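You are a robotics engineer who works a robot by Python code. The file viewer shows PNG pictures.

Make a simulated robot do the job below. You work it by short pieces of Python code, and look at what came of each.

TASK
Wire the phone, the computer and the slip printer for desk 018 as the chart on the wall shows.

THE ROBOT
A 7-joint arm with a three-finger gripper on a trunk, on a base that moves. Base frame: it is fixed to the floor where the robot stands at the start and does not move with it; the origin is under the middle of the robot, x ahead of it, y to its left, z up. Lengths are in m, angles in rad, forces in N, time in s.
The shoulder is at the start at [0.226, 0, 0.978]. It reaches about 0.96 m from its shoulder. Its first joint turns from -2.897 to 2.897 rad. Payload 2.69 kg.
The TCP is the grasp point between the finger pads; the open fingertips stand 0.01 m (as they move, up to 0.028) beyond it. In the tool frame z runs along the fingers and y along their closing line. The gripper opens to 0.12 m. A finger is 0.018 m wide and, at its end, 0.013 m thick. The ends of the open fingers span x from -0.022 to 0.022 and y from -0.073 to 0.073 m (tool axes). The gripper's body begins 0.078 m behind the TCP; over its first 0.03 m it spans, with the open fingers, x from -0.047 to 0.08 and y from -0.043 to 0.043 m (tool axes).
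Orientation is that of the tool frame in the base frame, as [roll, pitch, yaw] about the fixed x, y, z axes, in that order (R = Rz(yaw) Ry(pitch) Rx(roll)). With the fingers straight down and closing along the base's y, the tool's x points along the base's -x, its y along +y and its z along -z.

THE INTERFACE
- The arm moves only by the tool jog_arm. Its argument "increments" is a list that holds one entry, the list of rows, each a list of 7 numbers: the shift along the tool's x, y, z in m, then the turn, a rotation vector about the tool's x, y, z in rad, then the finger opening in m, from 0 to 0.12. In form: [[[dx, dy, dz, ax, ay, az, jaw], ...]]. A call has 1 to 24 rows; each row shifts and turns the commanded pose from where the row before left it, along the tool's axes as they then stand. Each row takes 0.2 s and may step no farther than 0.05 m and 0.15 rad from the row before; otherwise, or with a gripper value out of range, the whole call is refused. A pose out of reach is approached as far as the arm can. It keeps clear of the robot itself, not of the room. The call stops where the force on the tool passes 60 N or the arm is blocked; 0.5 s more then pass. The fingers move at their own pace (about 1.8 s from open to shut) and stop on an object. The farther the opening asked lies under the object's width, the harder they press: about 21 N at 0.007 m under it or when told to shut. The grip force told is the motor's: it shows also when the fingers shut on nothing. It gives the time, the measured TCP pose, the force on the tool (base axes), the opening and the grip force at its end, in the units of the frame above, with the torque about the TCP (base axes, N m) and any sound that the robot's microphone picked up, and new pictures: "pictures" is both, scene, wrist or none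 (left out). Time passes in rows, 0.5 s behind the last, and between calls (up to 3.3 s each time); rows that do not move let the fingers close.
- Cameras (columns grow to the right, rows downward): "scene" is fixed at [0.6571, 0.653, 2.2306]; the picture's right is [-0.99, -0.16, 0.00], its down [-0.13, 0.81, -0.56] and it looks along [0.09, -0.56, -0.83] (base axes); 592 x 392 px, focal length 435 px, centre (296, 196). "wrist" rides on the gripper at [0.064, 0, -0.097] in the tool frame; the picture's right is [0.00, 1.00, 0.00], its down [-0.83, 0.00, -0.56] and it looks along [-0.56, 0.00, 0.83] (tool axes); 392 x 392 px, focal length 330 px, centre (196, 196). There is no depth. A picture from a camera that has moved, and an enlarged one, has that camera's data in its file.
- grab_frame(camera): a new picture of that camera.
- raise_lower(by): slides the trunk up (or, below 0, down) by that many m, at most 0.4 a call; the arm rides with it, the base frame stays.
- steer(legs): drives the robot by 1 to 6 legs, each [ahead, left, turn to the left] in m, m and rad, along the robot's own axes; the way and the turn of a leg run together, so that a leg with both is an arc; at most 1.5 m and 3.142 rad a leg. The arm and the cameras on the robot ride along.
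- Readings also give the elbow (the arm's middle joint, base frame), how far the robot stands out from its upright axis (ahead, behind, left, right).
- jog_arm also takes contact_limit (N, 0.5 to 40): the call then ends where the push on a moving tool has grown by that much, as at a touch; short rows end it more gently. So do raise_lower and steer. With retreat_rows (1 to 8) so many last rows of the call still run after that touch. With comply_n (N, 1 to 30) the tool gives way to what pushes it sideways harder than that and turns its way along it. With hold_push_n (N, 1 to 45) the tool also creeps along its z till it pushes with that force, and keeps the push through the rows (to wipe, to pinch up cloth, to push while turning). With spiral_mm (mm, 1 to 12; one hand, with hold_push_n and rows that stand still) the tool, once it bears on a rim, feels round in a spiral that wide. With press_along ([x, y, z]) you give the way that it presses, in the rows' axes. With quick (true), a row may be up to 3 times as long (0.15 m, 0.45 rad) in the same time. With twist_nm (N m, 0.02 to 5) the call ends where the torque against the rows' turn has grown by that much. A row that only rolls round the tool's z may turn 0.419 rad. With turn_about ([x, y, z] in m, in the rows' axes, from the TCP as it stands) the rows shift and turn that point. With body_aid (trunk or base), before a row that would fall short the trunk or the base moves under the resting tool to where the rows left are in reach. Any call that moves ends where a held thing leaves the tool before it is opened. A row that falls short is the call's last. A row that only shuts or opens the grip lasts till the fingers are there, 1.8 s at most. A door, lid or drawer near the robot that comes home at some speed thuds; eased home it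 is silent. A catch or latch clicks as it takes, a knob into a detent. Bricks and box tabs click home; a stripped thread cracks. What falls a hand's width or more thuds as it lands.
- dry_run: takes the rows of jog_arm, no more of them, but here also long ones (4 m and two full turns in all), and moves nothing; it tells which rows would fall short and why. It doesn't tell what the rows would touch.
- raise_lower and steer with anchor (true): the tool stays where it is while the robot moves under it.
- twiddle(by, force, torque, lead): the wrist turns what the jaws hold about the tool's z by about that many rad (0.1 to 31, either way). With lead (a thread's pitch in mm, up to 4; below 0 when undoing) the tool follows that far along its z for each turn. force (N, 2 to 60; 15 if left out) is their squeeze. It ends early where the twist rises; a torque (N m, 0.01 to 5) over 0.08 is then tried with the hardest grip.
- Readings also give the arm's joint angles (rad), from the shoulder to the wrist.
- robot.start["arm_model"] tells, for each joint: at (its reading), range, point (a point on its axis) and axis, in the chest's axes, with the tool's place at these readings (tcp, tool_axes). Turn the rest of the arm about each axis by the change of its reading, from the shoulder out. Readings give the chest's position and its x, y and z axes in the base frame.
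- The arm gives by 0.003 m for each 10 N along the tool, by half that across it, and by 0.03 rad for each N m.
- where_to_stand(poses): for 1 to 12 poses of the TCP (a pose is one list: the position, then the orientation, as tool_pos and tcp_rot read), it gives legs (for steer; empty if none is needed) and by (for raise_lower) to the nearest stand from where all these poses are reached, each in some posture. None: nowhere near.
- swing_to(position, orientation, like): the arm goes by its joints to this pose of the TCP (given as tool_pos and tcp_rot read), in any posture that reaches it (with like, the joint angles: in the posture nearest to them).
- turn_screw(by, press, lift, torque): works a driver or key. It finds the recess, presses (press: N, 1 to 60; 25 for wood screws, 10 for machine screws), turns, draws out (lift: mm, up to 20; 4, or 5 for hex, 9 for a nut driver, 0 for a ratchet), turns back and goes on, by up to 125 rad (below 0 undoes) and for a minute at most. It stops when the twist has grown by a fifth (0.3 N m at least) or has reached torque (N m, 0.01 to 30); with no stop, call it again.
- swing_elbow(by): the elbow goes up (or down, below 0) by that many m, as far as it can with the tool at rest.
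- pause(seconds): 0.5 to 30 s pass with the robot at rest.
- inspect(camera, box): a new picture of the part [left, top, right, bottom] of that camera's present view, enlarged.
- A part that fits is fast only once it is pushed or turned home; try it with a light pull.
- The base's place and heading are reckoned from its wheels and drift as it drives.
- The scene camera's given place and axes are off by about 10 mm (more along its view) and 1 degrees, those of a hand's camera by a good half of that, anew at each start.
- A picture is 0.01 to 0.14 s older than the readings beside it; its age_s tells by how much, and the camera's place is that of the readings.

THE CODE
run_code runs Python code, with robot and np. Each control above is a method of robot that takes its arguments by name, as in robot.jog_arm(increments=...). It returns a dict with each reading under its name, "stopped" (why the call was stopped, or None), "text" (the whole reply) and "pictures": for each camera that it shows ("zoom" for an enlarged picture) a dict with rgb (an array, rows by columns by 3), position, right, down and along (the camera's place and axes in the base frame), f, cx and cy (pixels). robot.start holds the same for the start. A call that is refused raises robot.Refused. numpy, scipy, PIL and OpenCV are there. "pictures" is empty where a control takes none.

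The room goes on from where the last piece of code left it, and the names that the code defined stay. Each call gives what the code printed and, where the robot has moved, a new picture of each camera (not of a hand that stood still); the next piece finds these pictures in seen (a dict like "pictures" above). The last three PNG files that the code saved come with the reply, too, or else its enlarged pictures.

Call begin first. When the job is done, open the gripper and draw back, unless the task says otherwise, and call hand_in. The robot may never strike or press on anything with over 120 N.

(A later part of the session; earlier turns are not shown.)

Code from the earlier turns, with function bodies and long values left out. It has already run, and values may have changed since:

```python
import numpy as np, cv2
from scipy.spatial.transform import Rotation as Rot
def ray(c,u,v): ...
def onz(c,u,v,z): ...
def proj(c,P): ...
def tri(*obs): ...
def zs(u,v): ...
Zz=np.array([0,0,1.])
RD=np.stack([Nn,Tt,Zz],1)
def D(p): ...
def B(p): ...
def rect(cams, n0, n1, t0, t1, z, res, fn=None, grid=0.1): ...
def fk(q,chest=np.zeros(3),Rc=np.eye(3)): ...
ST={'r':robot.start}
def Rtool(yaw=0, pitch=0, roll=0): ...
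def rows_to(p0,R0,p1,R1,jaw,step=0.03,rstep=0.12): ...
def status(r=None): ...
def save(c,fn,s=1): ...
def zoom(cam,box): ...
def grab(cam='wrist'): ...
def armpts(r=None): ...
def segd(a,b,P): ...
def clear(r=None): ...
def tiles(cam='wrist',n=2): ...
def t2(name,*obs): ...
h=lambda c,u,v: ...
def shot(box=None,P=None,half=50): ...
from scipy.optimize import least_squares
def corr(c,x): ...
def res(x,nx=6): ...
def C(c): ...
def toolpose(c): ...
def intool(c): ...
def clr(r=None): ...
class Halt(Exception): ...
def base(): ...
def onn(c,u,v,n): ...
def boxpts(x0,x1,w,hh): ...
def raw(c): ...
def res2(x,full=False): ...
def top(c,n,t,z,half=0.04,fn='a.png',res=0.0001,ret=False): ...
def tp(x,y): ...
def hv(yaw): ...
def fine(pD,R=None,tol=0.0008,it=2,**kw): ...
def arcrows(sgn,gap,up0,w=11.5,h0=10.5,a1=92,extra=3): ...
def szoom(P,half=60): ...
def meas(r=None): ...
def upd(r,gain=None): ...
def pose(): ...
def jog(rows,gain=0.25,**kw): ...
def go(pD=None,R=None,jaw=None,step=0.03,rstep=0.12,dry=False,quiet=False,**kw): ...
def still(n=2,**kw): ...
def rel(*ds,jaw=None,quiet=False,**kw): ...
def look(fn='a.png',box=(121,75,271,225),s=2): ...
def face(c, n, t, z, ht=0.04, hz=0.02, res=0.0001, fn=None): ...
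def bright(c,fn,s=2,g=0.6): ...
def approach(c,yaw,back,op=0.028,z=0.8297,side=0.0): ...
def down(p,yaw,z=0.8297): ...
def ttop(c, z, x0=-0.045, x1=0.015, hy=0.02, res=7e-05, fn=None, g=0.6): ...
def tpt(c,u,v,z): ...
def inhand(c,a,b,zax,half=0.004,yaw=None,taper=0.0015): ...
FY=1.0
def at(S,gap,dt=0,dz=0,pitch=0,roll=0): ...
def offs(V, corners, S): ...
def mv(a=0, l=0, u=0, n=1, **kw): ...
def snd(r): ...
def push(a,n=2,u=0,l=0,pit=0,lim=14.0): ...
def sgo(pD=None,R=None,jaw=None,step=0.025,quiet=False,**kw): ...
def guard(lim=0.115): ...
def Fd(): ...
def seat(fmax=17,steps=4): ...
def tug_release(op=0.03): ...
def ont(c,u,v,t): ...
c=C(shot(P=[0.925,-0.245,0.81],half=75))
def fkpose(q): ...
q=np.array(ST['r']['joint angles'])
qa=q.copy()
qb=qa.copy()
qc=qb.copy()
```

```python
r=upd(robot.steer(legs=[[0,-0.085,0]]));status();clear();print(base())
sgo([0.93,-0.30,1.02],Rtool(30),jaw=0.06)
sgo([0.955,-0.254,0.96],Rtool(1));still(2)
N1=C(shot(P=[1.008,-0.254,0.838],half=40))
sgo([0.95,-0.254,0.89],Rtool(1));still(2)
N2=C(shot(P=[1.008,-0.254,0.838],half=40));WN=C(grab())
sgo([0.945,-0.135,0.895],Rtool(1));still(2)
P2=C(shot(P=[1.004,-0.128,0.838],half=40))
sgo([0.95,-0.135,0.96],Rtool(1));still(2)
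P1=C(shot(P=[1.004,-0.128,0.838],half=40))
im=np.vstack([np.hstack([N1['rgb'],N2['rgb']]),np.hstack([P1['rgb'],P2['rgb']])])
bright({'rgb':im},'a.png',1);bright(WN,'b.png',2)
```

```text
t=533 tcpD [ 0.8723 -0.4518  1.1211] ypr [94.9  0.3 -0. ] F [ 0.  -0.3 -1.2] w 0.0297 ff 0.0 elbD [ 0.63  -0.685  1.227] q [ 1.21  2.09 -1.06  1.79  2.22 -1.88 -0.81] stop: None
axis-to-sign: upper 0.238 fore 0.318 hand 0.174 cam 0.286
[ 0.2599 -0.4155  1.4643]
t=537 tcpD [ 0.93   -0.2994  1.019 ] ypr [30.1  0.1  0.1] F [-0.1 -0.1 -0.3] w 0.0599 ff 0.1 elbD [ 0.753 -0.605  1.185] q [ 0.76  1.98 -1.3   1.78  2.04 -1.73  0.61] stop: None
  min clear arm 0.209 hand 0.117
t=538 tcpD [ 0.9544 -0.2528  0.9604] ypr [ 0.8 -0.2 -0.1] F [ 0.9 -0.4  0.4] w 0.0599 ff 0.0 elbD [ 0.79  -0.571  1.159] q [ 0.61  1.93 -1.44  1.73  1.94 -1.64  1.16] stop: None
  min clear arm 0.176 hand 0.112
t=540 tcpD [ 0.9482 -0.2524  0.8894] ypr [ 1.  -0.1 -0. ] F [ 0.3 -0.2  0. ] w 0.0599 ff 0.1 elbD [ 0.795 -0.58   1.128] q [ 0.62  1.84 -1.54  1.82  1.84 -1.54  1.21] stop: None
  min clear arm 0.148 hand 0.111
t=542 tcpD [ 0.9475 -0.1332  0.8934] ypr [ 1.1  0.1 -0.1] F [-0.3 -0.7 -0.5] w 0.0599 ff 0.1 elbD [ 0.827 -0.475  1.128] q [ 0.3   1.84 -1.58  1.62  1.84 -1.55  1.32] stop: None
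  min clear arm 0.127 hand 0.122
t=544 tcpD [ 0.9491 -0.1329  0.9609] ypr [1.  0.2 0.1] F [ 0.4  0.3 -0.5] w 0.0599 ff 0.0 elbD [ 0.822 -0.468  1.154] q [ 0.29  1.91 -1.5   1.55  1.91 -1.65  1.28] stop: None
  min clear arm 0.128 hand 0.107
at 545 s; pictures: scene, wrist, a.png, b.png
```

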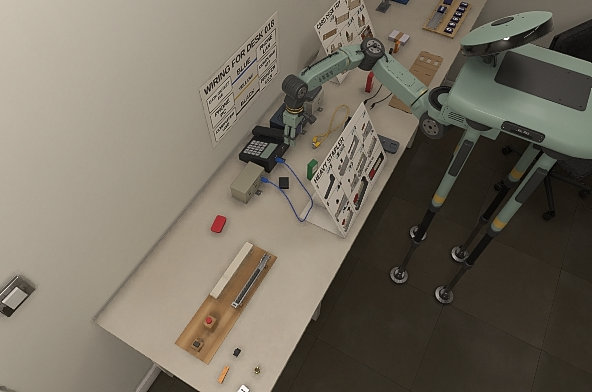

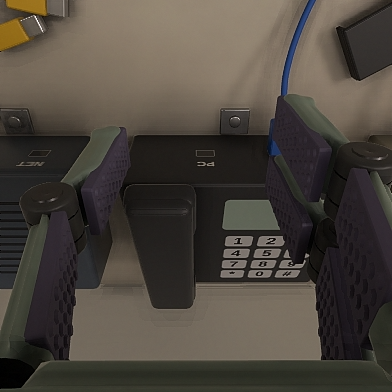

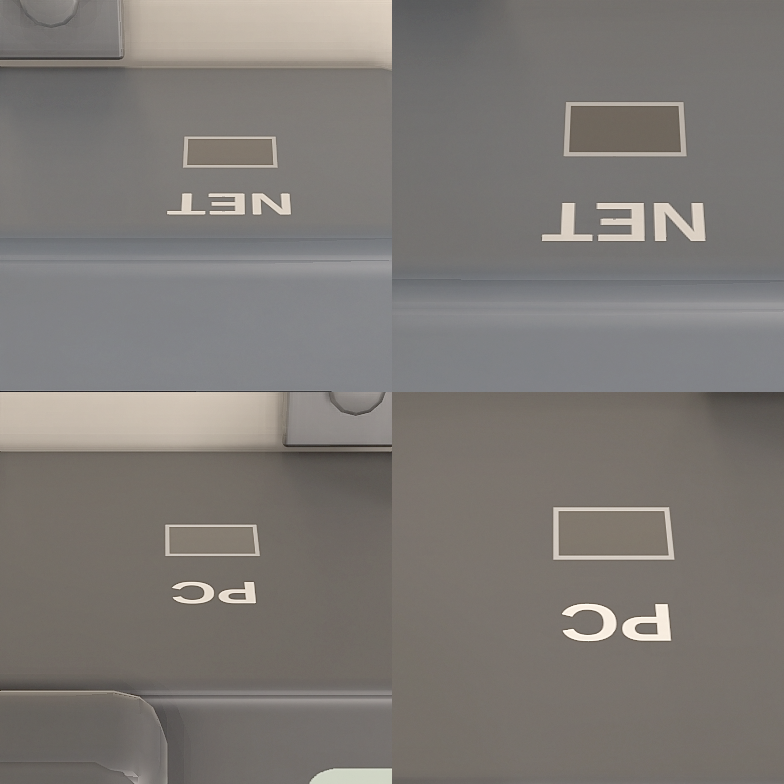

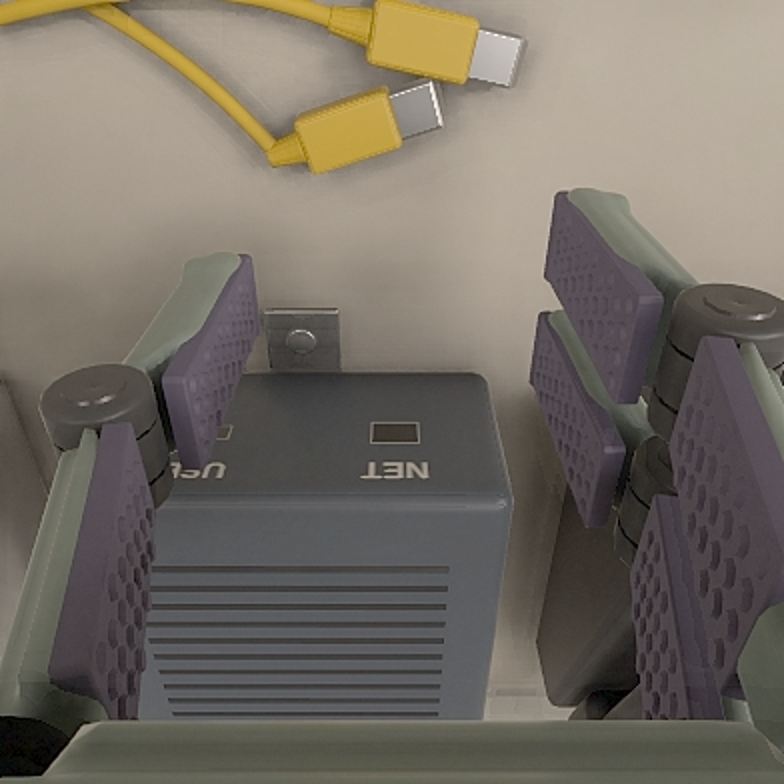

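```python
SNET=t2('NET',(N1,230.5,152),(N2,233,129));SPC=t2('PC',(P1,212.5,147.5),(P2,221.5,141))
for c,uv in [(N1,(230.5,152)),(N2,(233,129)),(P1,(212.5,147.5)),(P2,(221.5,141))]: print(D(onz(c,*uv,0.838)))
sgo([0.93,-0.22,0.95],Rtool(40))
sgo([0.905,-0.26,0.90],Rtool(80));still(2)
c=C(shot(P=[0.92,-0.25,0.81],half=75))
top(c,0.92,-0.25,0.811,half=0.04)
```

```text
NET [ 1.0086 -0.2506  0.832 ] [-1.8  0.   2.3 -0. ]
PC [ 0.9994 -0.1271  0.8411] [ 0.9 -0.  -1.2  0. ]
[ 1.0056 -0.2504  0.838 ]
[ 1.004  -0.2511  0.838 ]
[ 1.001  -0.1271  0.838 ]
[ 1.0017 -0.1267  0.838 ]
t=547 tcpD [ 0.9308 -0.2207  0.95  ] ypr [39.9  0.1  0. ] F [ 0.6 -0.1 -0.3] w 0.0599 ff 0.1 elbD [ 0.804 -0.558  1.135] q [ 0.55  1.84 -1.39  1.78  1.87 -1.69  0.61] stop: None
  min clear arm 0.142 hand 0.103
t=549 tcpD [ 0.9039 -0.2605  0.9002] ypr [80.  -0.1  0.1] F [-0.6 -0.7  0.7] w 0.0599 ff 0.0 elbD [ 0.789 -0.601  1.09 ] q [ 0.67  1.71 -1.39  1.97  1.77 -1.68 -0.04] stop: None
  min clear arm 0.126 hand 0.107
at 549 s; pictures: scene, wrist, a.png
```

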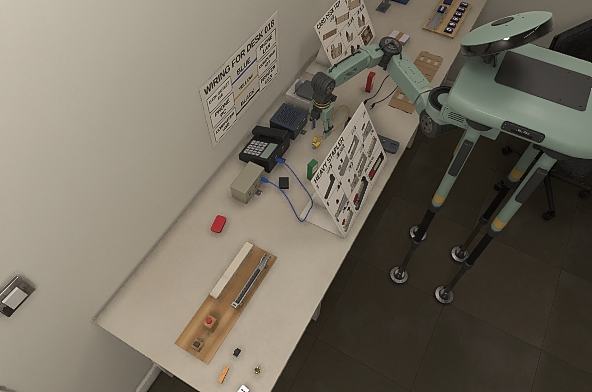

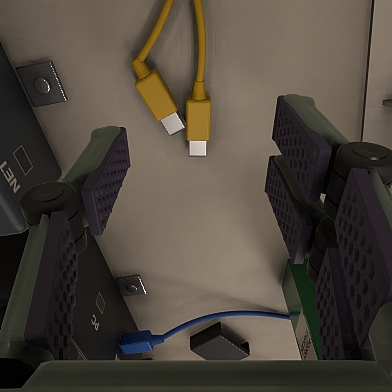

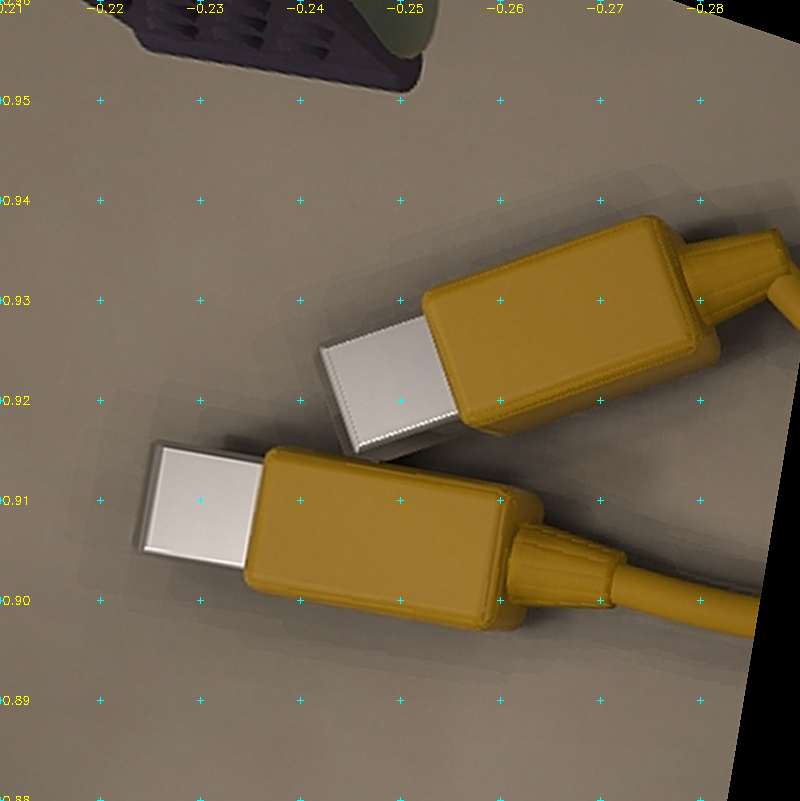

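```python
f_,l_=hv(81);p=np.array([0.906,-0.2475,0])+l_*0.0145
sgo(p+[0,0,0.85],Rtool(81),jaw=0.024)
r=rel(*[(0,0,2)]*7,contact_limit=3.0);guard(0.11)
r=rel((0,0,0.8));still(3);status()
look('a.png',(96,50,296,250))
rel(*[(-3,3,0)]*3);guard(0.11)
look('b.png',(96,50,296,250));
```

```text
t=554 tcpD [ 0.8906 -0.2463  0.85  ] ypr [81.3 -0.1  0. ] F [ 0.4 -0.3 -0.1] w 0.0234 ff 0.0 elbD [ 0.764 -0.555  1.222] q [ 0.61  2.15 -1.81  2.02  2.04 -1.14 -0.15] stop: None
  min clear arm 0.105 hand 0.128
t=556 tcpD [ 0.8923 -0.2452  0.8396] ypr [81.3 -0.1  0. ] F [-0.6 -0.4  0.3] w 0.0234 ff 0.2 elbD [ 0.776 -0.572  1.181] q [ 0.63  2.02 -1.74  2.03  1.92 -1.24 -0.09] stop: stopped in row 6: the force on the tool changed by as much as was asked; the commanded pose now lies on the row's line, as far along as the tool got
t=557 tcpD [ 0.8925 -0.2453  0.8397] ypr [81.3 -0.2  0. ] F [ 1.   0.8 -0.4] w 0.0236 ff 0.0 elbD [ 0.763 -0.554  1.216] q [ 0.6   2.14 -1.83  2.03  2.01 -1.13 -0.14] stop: None
t=558 tcpD [ 0.8923 -0.2452  0.8396] ypr [81.1 -0.1  0. ] F [ 0.1 -0.2  0.1] w 0.0236 ff 0.1 elbD [ 0.763 -0.554  1.216] q [ 0.6   2.14 -1.83  2.03  2.01 -1.13 -0.14] stop: None
t=559 tcpD [ 0.8855 -0.2365  0.8402] ypr [81.1 -0.3 -0.3] F [-0.1 -1.6  4.8] w 0.0237 ff 0.5 elbD [ 0.775 -0.559  1.197] q [ 0.6   2.06 -1.77  2.04  1.95 -1.2  -0.08] stop: None
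at 560 s; pictures: scene, wrist, a.png, b.png
```

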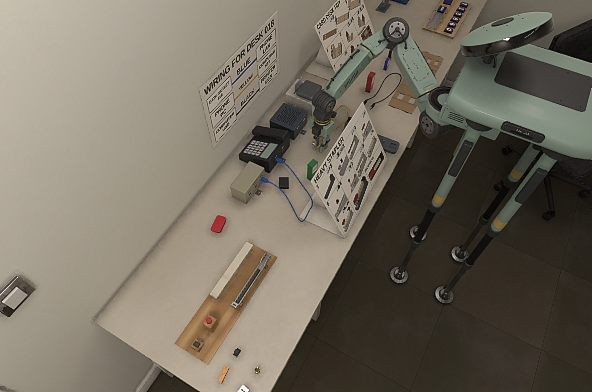

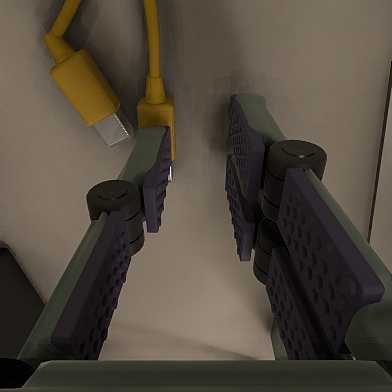

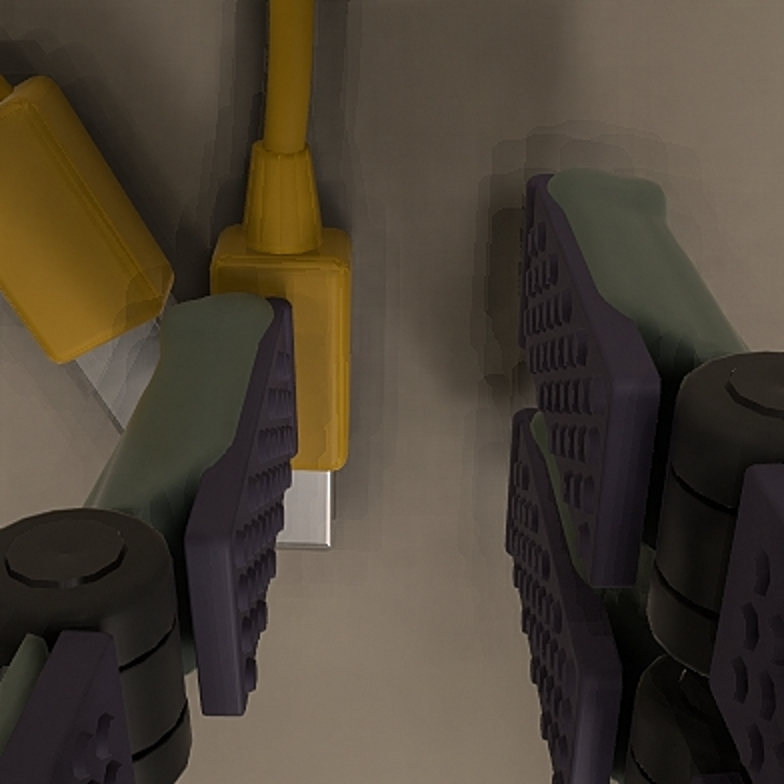

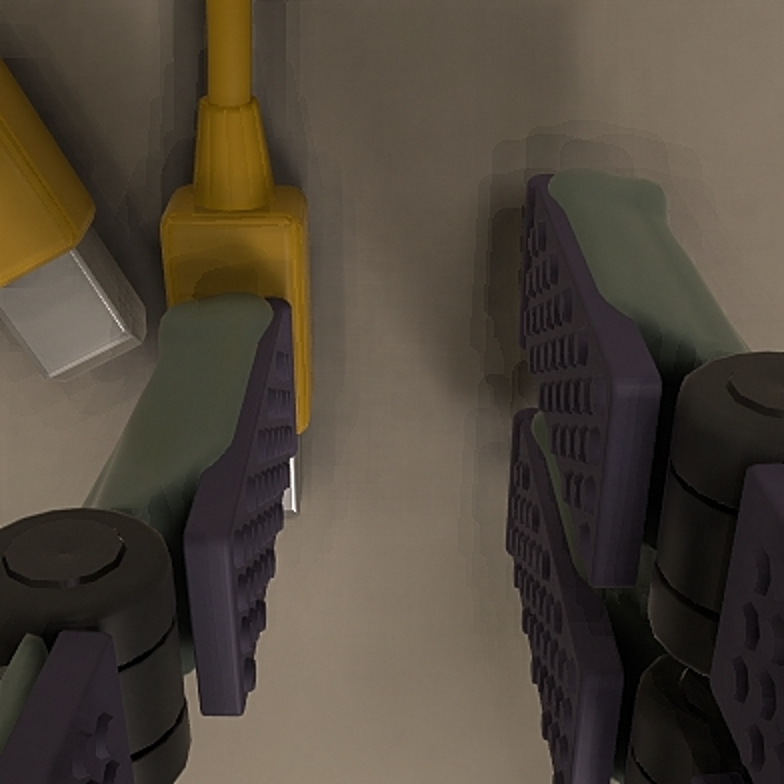

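```python
rel(*[(-5,2,0)]*4);guard(0.11)
rel(*[(-5,1.2,0)]*4);guard(0.11)
rel((0,0,-3),(0,0,-10),(0,0,-20));guard(0.11)
sgo([0.915,-0.25,0.91],Rtool(90),jaw=0.07);still(2)
c=C(grab());save(c,'b.png',2)
top(c,0.915,-0.245,0.811,half=0.07,res=0.000175)
```

```text
t=561 tcpD [ 0.8803 -0.214   0.8409] ypr [81.2 -0.2 -0.4] F [-0.3 -0.2  4.8] w 0.0239 ff 0.1 elbD [ 0.784 -0.544  1.188] q [ 0.54  2.05 -1.76  2.02  1.94 -1.22 -0.03] stop: None
t=563 tcpD [ 0.8769 -0.1945  0.8392] ypr [81.3 -0.1 -0. ] F [ 0.5  0.6 -0.1] w 0.0239 ff 0.1 elbD [ 0.796 -0.528  1.183] q [ 0.48  2.02 -1.76  2.    1.93 -1.23  0.01] stop: None
t=564 tcpD [ 0.8772 -0.1929  0.8731] ypr [81.3 -0.  -0. ] F [-0.5 -0.1  0.5] w 0.0239 ff 0.0 elbD [ 0.78  -0.527  1.209] q [ 0.5   2.1  -1.72  1.98  2.02 -1.25 -0.03] stop: None
t=568 tcpD [ 0.9166 -0.2519  0.9093] ypr [89.8  0.3  0.3] F [-0.3 -0.   0. ] w 0.0703 ff 0.1 elbD [ 0.767 -0.578  1.189] q [ 0.66  2.03 -1.59  1.91  2.01 -1.4  -0.34] stop: None
  min clear arm 0.112 hand 0.115
at 569 s; pictures: scene, wrist, b.png, a.png
```

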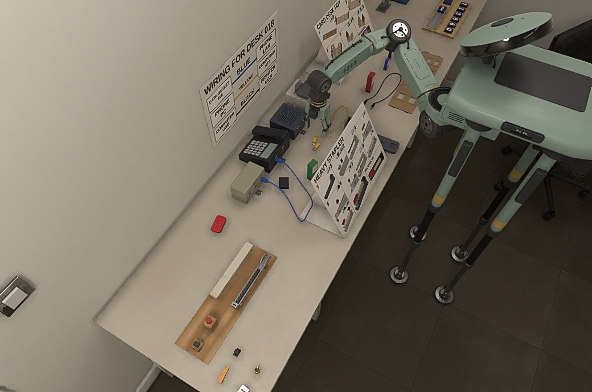

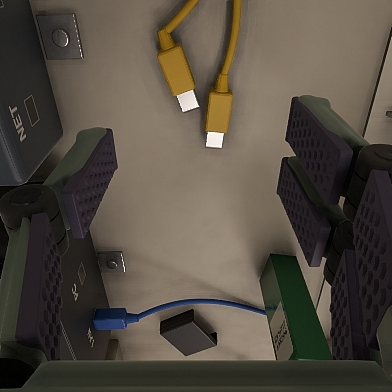

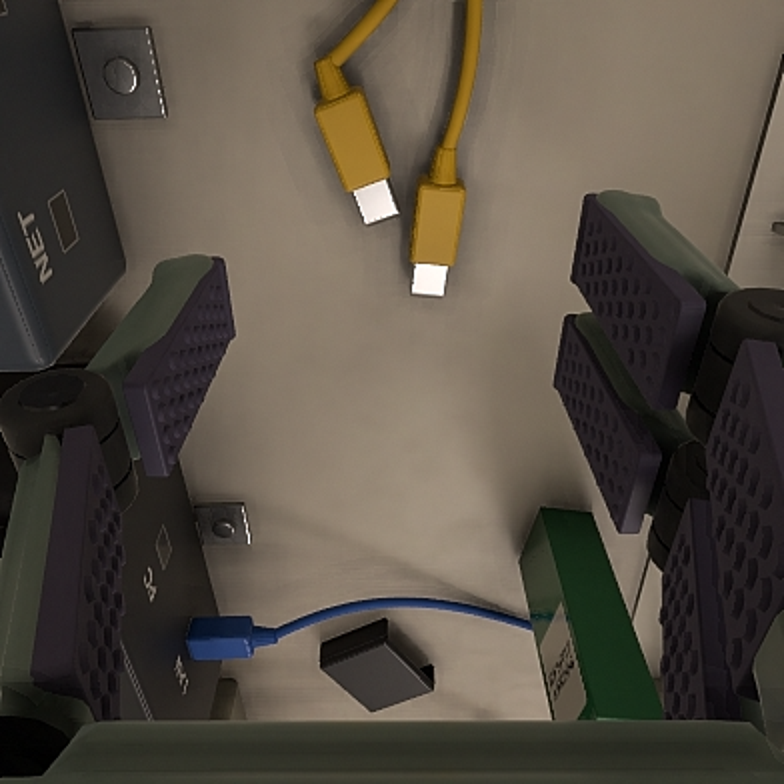

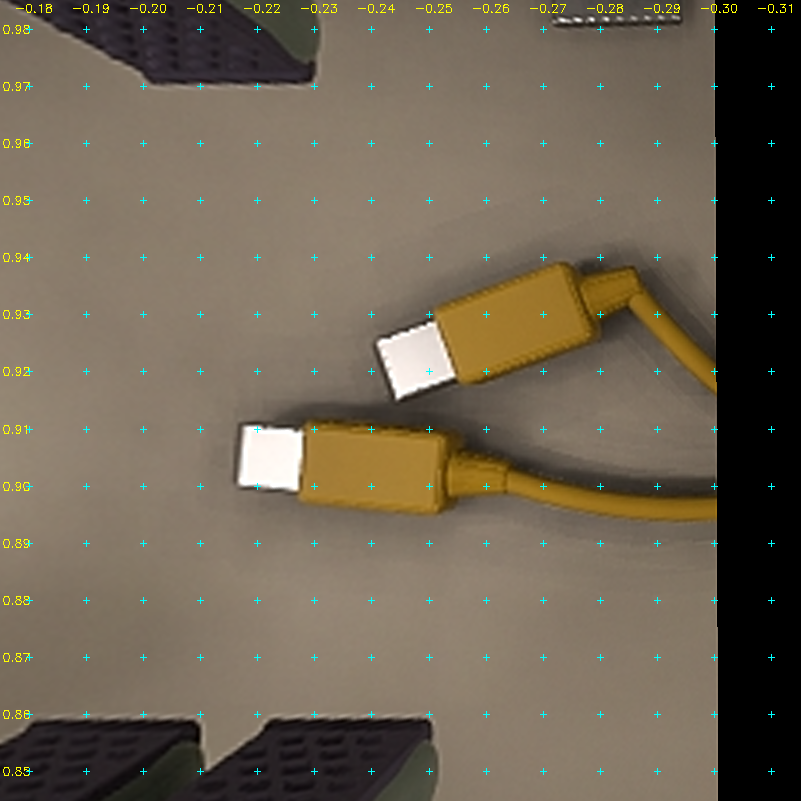

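```python
p=approach((0.9035,-0.240),86.5,-0.0115,op=0.025)
look('a.png',(96,20,296,220));
```

```text
t=572 tcpD [ 0.9055 -0.2277  0.8612] ypr [86.6 -0.3  0. ] F [ 0.3 -0.1  0. ] w 0.025 ff 0.0 elbD [ 0.766 -0.537  1.228] q [ 0.55  2.16 -1.82  1.95  2.07 -1.17 -0.27] stop: None
  min clear arm 0.116 hand 0.143
t=574 tcpD [ 0.9028 -0.2298  0.8459] ypr [86.1  0.2 -0.3] F [-1.  -0.8 -0.4] w 0.025 ff 0.0 elbD [ 0.773 -0.538  1.217] q [ 0.55  2.14 -1.84  1.97  2.03 -1.14 -0.24] stop: None
  min clear arm 0.113 hand 0.140
at 574 s; pictures: scene, wrist, a.png
```

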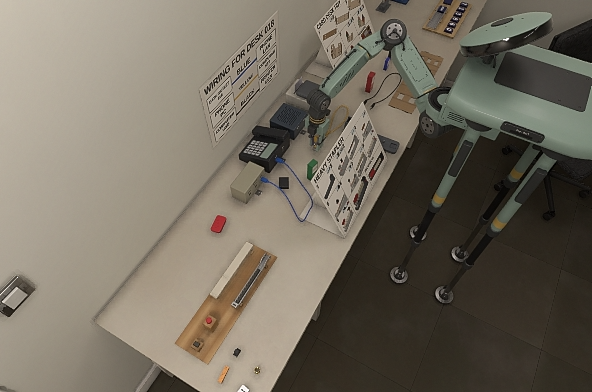

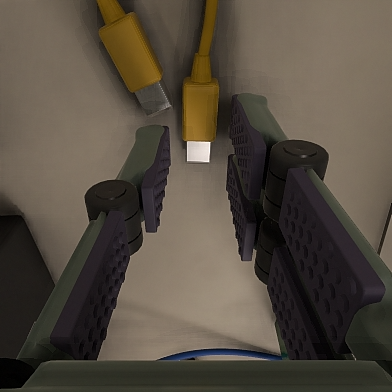

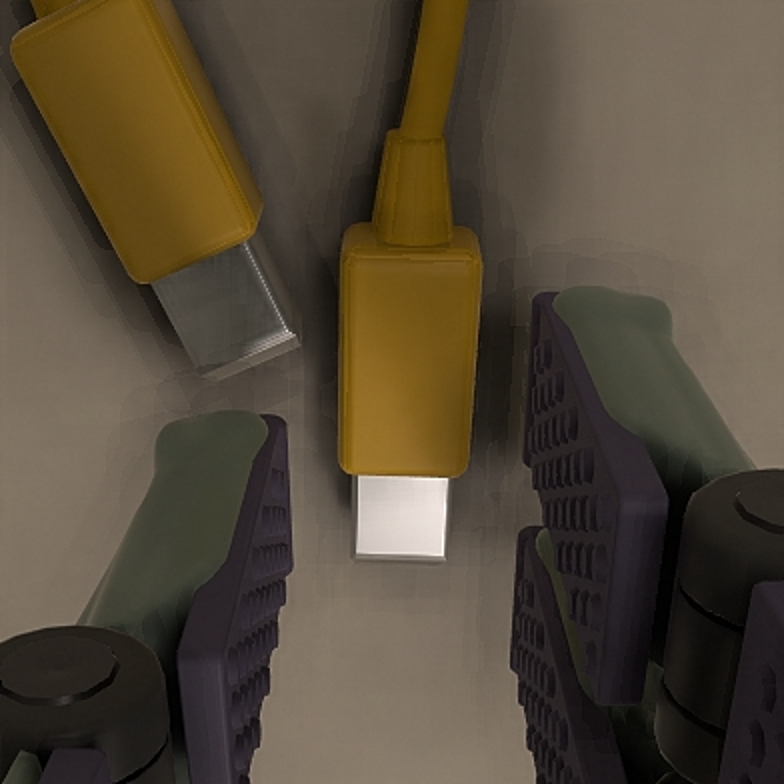

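```python
p=p+hv(86.5)[0]*0.001
sgo(p+[0,0,0.831],Rtool(86.5),step=0.004,contact_limit=4.0)
look('a.png',(96,20,296,220))
rel((0,0,0),jaw=0.005);still(2);status();zg=D(pose()[0])[2]
look('b.png',(96,20,296,220));
```

```text
t=578 tcpD [ 0.9058 -0.2271  0.8317] ypr [86.8  0.1 -0. ] F [-1.   0.4 -0.3] w 0.025 ff 0.1 elbD [ 0.775 -0.527  1.219] q [ 0.51  2.15 -1.91  1.96  2.05 -1.08 -0.26] stop: None
  min clear arm 0.111 hand 0.140
t=578 tcpD [ 0.9059 -0.2272  0.8317] ypr [86.8  0.1 -0. ] F [-0.2 -0.3 -0.6] w 0.0152 ff 17.8 elbD [ 0.775 -0.527  1.219] q [ 0.51  2.15 -1.91  1.96  2.04 -1.08 -0.26] stop: None
t=579 tcpD [ 0.9058 -0.2271  0.8317] ypr [86.8  0.1 -0. ] F [-0.2  0.6  0.3] w 0.0152 ff 17.5 elbD [ 0.775 -0.527  1.219] q [ 0.51  2.15 -1.91  1.96  2.04 -1.08 -0.26] stop: None
at 579 s; pictures: scene, wrist, a.png, b.png
```

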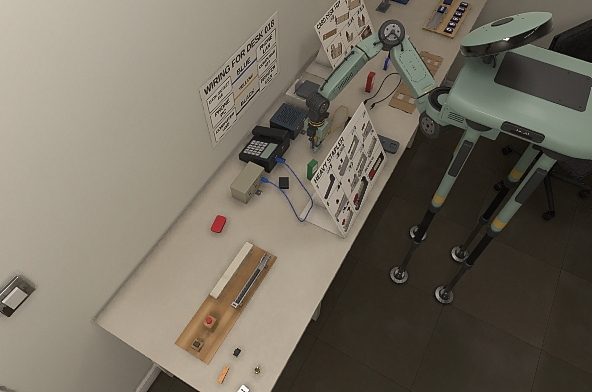

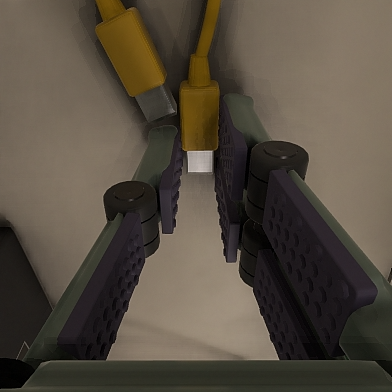

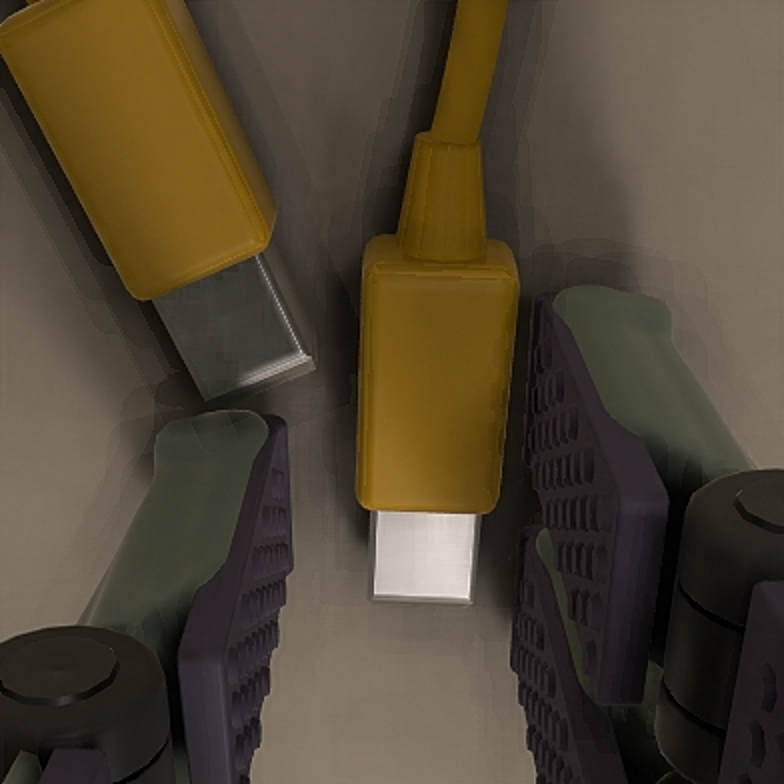

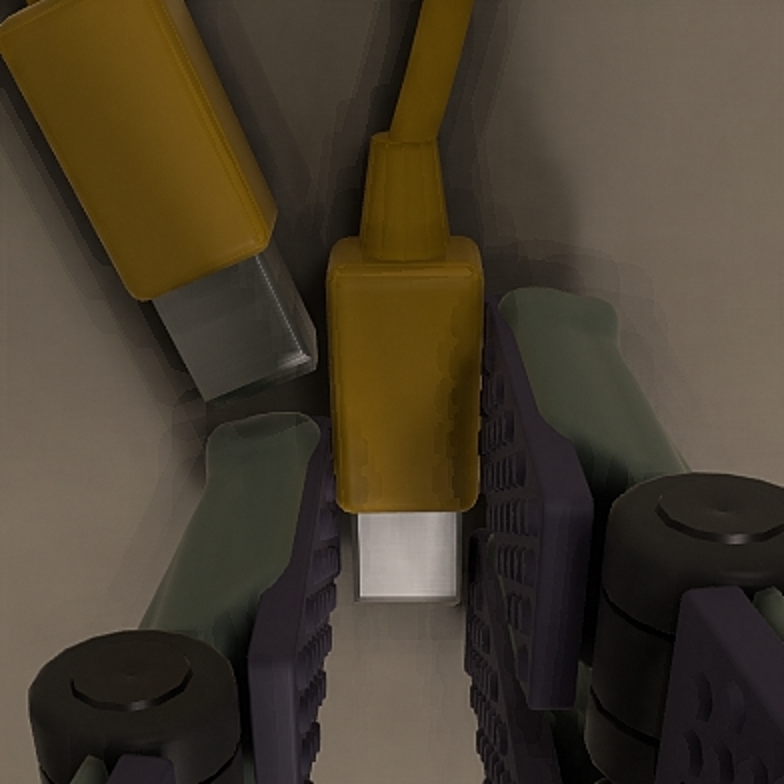

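```python
sgo(p+[-0.005,0.01,0.845],Rtool(86.5),step=0.01)
sgo([0.902,-0.17,0.845],Rtool(68),step=0.012)
sgo([0.902,-0.17,zg-0.0003],Rtool(68),step=0.005,contact_limit=4.0)
rel((0,0,0),jaw=0.03);still(1)
rel((11,0,-7),(11,0,-7));guard()
c=C(look('a.png',(96,40,296,240)))
top(c,0.897,-0.185,0.811,half=0.035,fn='b.png');clear()
```

```text
t=579 tcpD [ 0.8996 -0.2175  0.8435] ypr [86.1 -0.1  0. ] F [-0.2 -0.9  1. ] w 0.0152 ff 17.9 elbD [ 0.779 -0.528  1.216] q [ 0.51  2.14 -1.86  1.96  2.04 -1.14 -0.22] stop: None
  min clear arm 0.111 hand 0.139
t=582 tcpD [ 0.9024 -0.1693  0.8462] ypr [68.1 -0.1  0.1] F [ 0.2 -0.6 -0.4] w 0.0152 ff 17.6 elbD [ 0.787 -0.484  1.219] q [ 0.36  2.15 -1.91  1.86  2.09 -1.14  0.12] stop: None
  min clear arm 0.111 hand 0.139
t=585 tcpD [ 0.9028 -0.1711  0.8315] ypr [68.1 -0.1  0.1] F [-0.2  0.3  0.4] w 0.0152 ff 17.6 elbD [ 0.788 -0.48   1.215] q [ 0.35  2.14 -1.94  1.87  2.07 -1.1   0.13] stop: None
  min clear arm 0.112 hand 0.141
t=585 tcpD [ 0.9028 -0.1713  0.8314] ypr [67.6 -0.1  0.1] F [ 0.  -0.1 -0.5] w 0.0303 ff 0.0 elbD [ 0.788 -0.48   1.215] q [ 0.35  2.14 -1.94  1.87  2.07 -1.1   0.14] stop: None
t=586 tcpD [ 0.8935 -0.1898  0.8469] ypr [67.6  0.1  0.1] F [-0.   0.3  1. ] w 0.0303 ff 0.1 elbD [ 0.789 -0.519  1.201] q [ 0.46  2.08 -1.8   1.94  1.99 -1.2   0.18] stop: None
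axis-to-sign: upper 0.190 fore 0.111 hand 0.131 cam 0.142
at 587 s; pictures: scene, wrist, a.png, b.png
```

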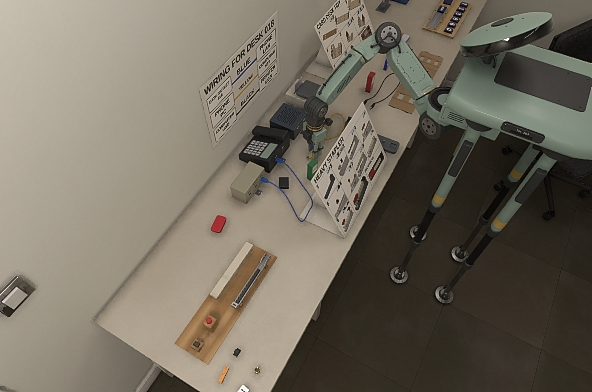

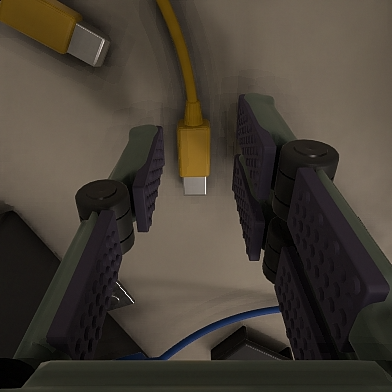

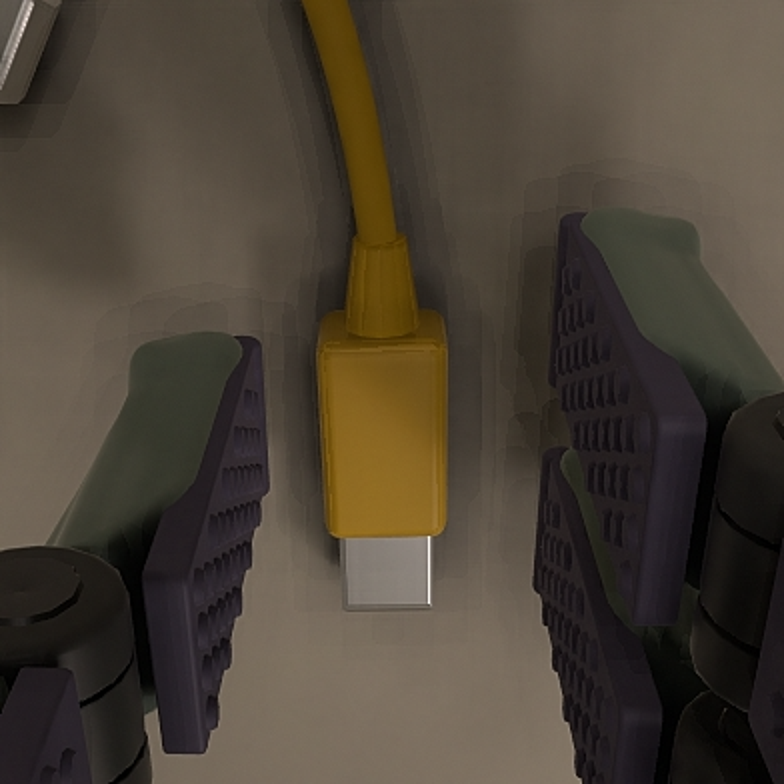

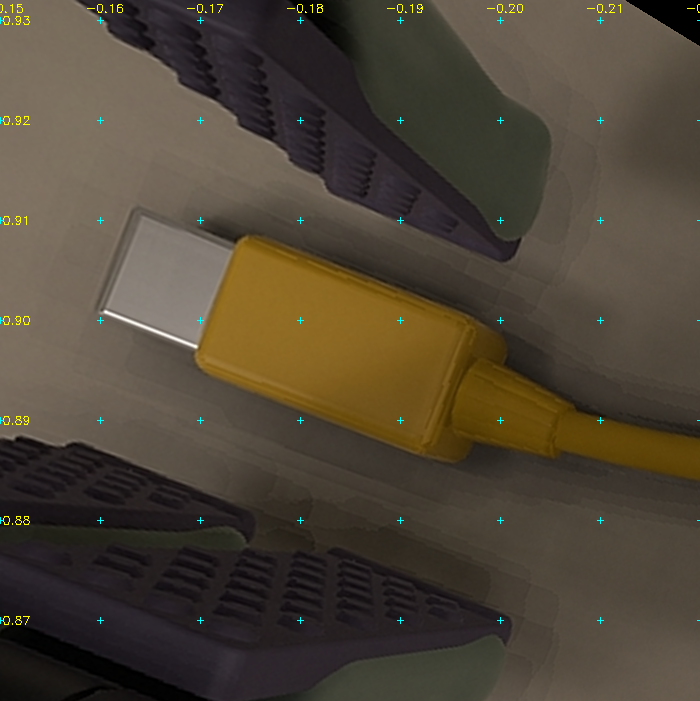

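```python
def lineup(front,yaw,L=0.023,op=0.028,ztop=0.811):
    p=np.array([front[0],front[1],0])-hv(yaw)[0]*L
    sgo(p+[0,0,0.846],Rtool(yaw),jaw=op)
    sgo(p+[0,0,0.836],Rtool(yaw),step=0.005,contact_limit=4.0);still(1)
    c=look('a.png',(116,80,276,240),s=1.5);z=D(toolpose(c)[0])[2];print('z',z);ttop(c,(z+D(pose()[0])[2])/2-ztop,fn='b.png');return p
lineup((0.9024,-0.1715),69);
```

```text
t=588 tcpD [ 0.8931 -0.1933  0.8453] ypr [69.  -0.   0.1] F [ 0.9 -1.   0.7] w 0.0276 ff 0.0 elbD [ 0.782 -0.511  1.215] q [ 0.45  2.14 -1.85  1.94  2.05 -1.14  0.12] stop: None
  min clear arm 0.110 hand 0.131
t=590 tcpD [ 0.8944 -0.1936  0.834 ] ypr [69.  -0.1  0.1] F [-0.3  0.6 -0.1] w 0.0276 ff 0.0 elbD [ 0.781 -0.502  1.223] q [ 0.43  2.16 -1.91  1.94  2.06 -1.1   0.11] stop: None
  min clear arm 0.105 hand 0.132
z 0.8359788054127433
at 590 s; pictures: scene, wrist, a.png, b.png
```

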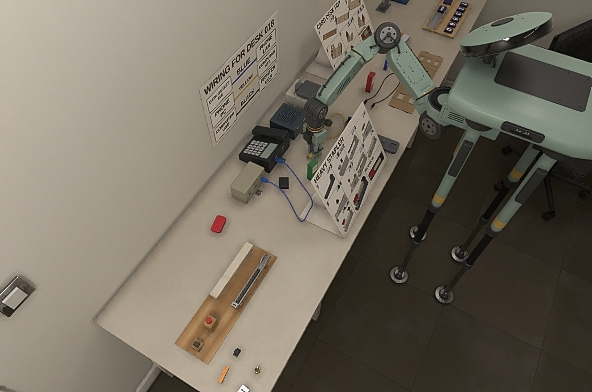

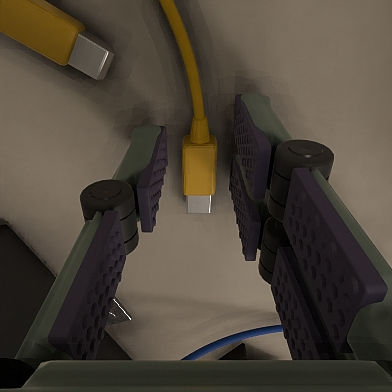

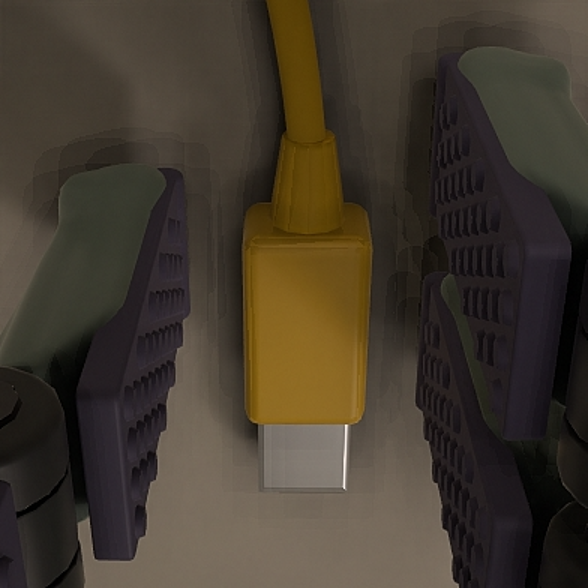

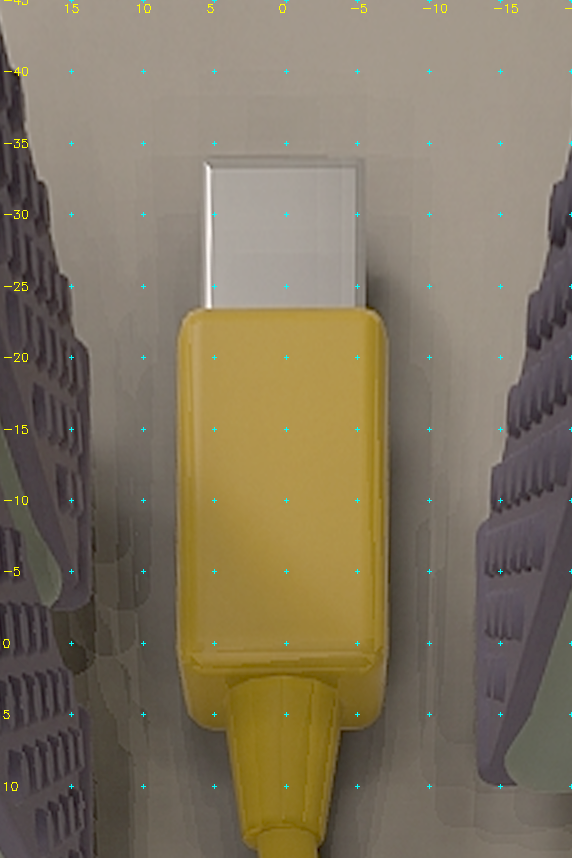

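```python
def take(dx=0,dy=0,dz=5.5,jaw=0.004):
    rel((dx,dy,dz/2),(0,0,dz/2),contact_limit=4.0)
    rel((0,0,0),jaw=jaw,quiet=True);still(3);status();zg=(D(toolpose(grab())[0])[2]+D(pose()[0])[2])/2;print('zg',zg);return zg
zg=take(0,0.2,5.5)
p=D(pose()[0])
sgo([p[0],p[1],0.865],Rtool(69),step=0.012)
sgo([0.93,-0.14,0.866],Rtool(5),step=0.012);still(2)
G=zoom('wrist',(156,135,244,223));bright(G,'b.png',2,0.8)
ttop(G,zg-0.811,fn='a.png',g=0.8);
```

```text
t=591 tcpD [ 0.8943 -0.1934  0.8304] ypr [69.  -0.1  0.1] F [-0.3  0.1 -0.1] w 0.0276 ff 0.0 elbD [ 0.791 -0.511  1.208] q [ 0.44  2.1  -1.88  1.94  2.   -1.13  0.14] stop: None
t=593 tcpD [ 0.8943 -0.1933  0.8303] ypr [69.  -0.1  0.1] F [ 0.6  0.  -0.3] w 0.0152 ff 20.8 elbD [ 0.791 -0.511  1.208] q [ 0.44  2.11 -1.88  1.94  2.01 -1.13  0.14] stop: None
zg 0.8299201343488145
t=595 tcpD [ 0.8942 -0.193   0.8673] ypr [69.  -0.1  0.3] F [-0.2 -0.4  0.4] w 0.0152 ff 21.0 elbD [ 0.778 -0.519  1.219] q [ 0.47  2.14 -1.79  1.93  2.06 -1.21  0.12] stop: None
  min clear arm 0.106 hand 0.129
t=601 tcpD [ 0.9287 -0.1407  0.8674] ypr [ 5.1 -0.1 -0.1] F [-0.2  0.7 -0.1] w 0.0152 ff 20.9 elbD [ 0.806 -0.469  1.193] q [ 0.29  2.07 -1.84  1.71  2.05 -1.27  1.21] stop: None
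  min clear arm 0.117 hand 0.120
at 602 s; pictures: scene, wrist, b.png, a.png
```

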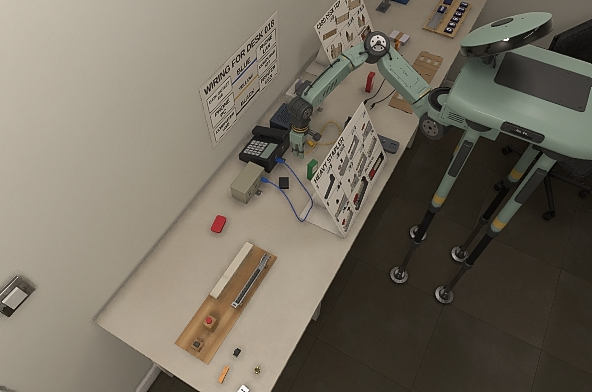

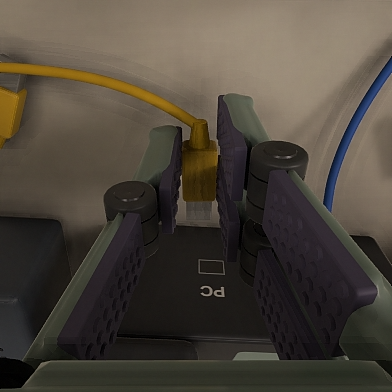

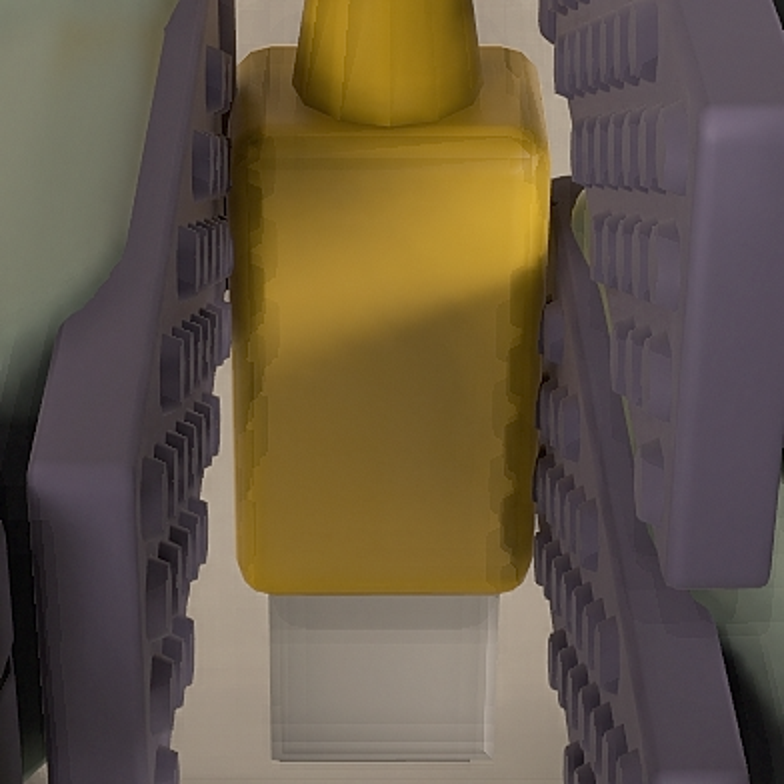

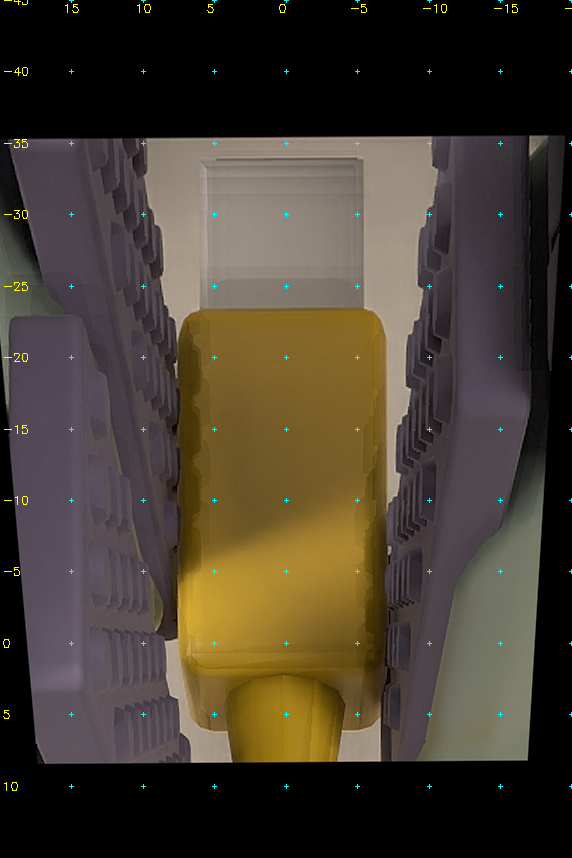

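```python
TIP,YH=inhand(G,(271/2,761/2),(493/2,761/2),0.0242,yaw=0.4)
SPC=np.array([1.002,-0.1269,0.838])
p,R=at(SPC,0.009);print(p)
sgo(p,R,step=0.012);still(2)
V=zoom('wrist',(156,175,236,255));bright(V,'b.png',2)
```

```text
nose edge mid [-34.911    0.3434  20.2   ] width 11.610770904545172 yaw 0.3843511904626824
[ 0.9566 -0.1278  0.8622]
t=603 tcpD [ 0.9565 -0.1278  0.8622] ypr [ 0.7 -0.2 -0.1] F [-0.3 -0.3  0.6] w 0.0152 ff 21.2 elbD [ 0.819 -0.454  1.163] q [ 0.25  1.98 -1.81  1.59  1.99 -1.35  1.25] stop: None
  min clear arm 0.129 hand 0.122
at 604 s; pictures: scene, wrist, b.png
```

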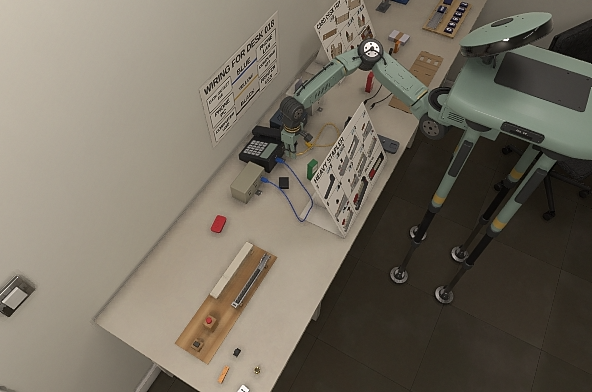

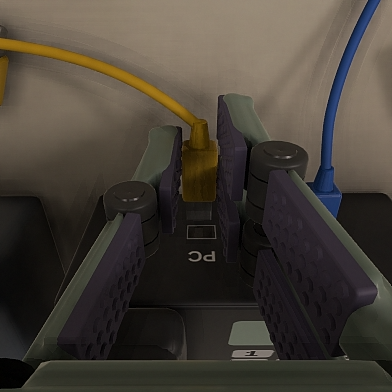

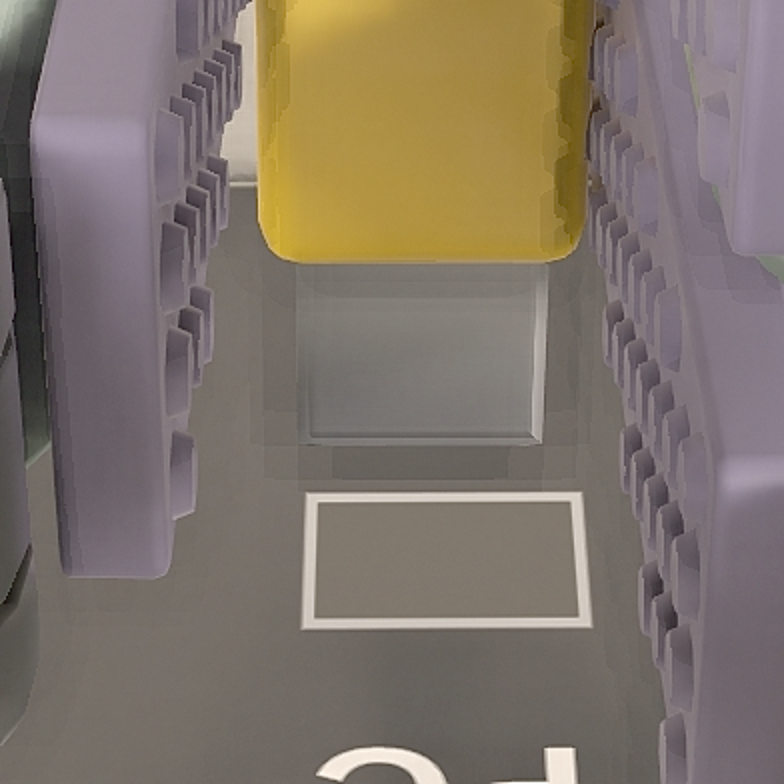

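```python
def offs2(V,corners,W=0.0144,H=0.01065):
    # corners: bottom-right(-t), bottom-left(+t), top-left, top-right as seen in the picture's order TL,TR,BR,BL
    ct=intool(V);R=RD.T@pose()[1];f_,l_=hv(FY);cs=np.array(corners,float)
    M=np.array([-l_*W/2-Zz*H/2,l_*W/2-Zz*H/2,l_*W/2+Zz*H/2,-l_*W/2+Zz*H/2])@R
    s_=least_squares(lambda x:np.concatenate([proj(ct,x+m)-q for m,q in zip(M,cs)]),TIP+[-0.005,0,0],x_scale=0.001)
    d=R@(s_.x-TIP);print('by size: ahead %.1f left %.1f up %.1f  rms %.2f'%(d@f_*1000,d@l_*1000,d[2]*1000,np.sqrt(np.mean(s_.fun**2))),'socket at',D(pose()[0])+R@s_.x)
    return np.array([d@f_,d@l_,d[2]])*1000
cs=np.array([(305,492),(582,492),(593,628),(301,630)])/2
offs(V,cs,SPC);o=offs2(V,cs)
```

```text
outer size 14.215781901821034 14.19614247966455 10.52616793943232 dz of ends -0.3079167225960022 -0.4299083971820439
by n [ 1.002  -0.1266  0.8374] ahead 8.0 left 1.4 up 1.1
by z [ 1.0015 -0.1267  0.838 ] ahead 7.5 left 1.4 up 1.7
tool by camera [ 0.9577 -0.1288  0.8607] by reading [ 0.9567 -0.128   0.8621] cmd [ 0.9566 -0.1278  0.8622]
by size: ahead 9.4 left 1.4 up -0.6  rms 0.31 socket at [ 1.0023 -0.1255  0.8374]
at 604 s; pictures: none, as the robot has not moved
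```

```python
mv(7.5,1.6,0,n=2);guard(0.115);still(1)
V=zoom('wrist',(161,175,231,245));bright(V,'b.png',2)
```

```text
t=605 tcpD [ 0.9646 -0.1277  0.8615] ypr [ 0.7 -0.1 -0.1] F [ 0.8  0.2 -1.1] w 0.0152 ff 21.3 elbD [ 0.829 -0.457  1.145] q [ 0.25  1.91 -1.75  1.56  1.92 -1.4   1.26] stop: None
at 605 s; pictures: scene, wrist, b.png
```

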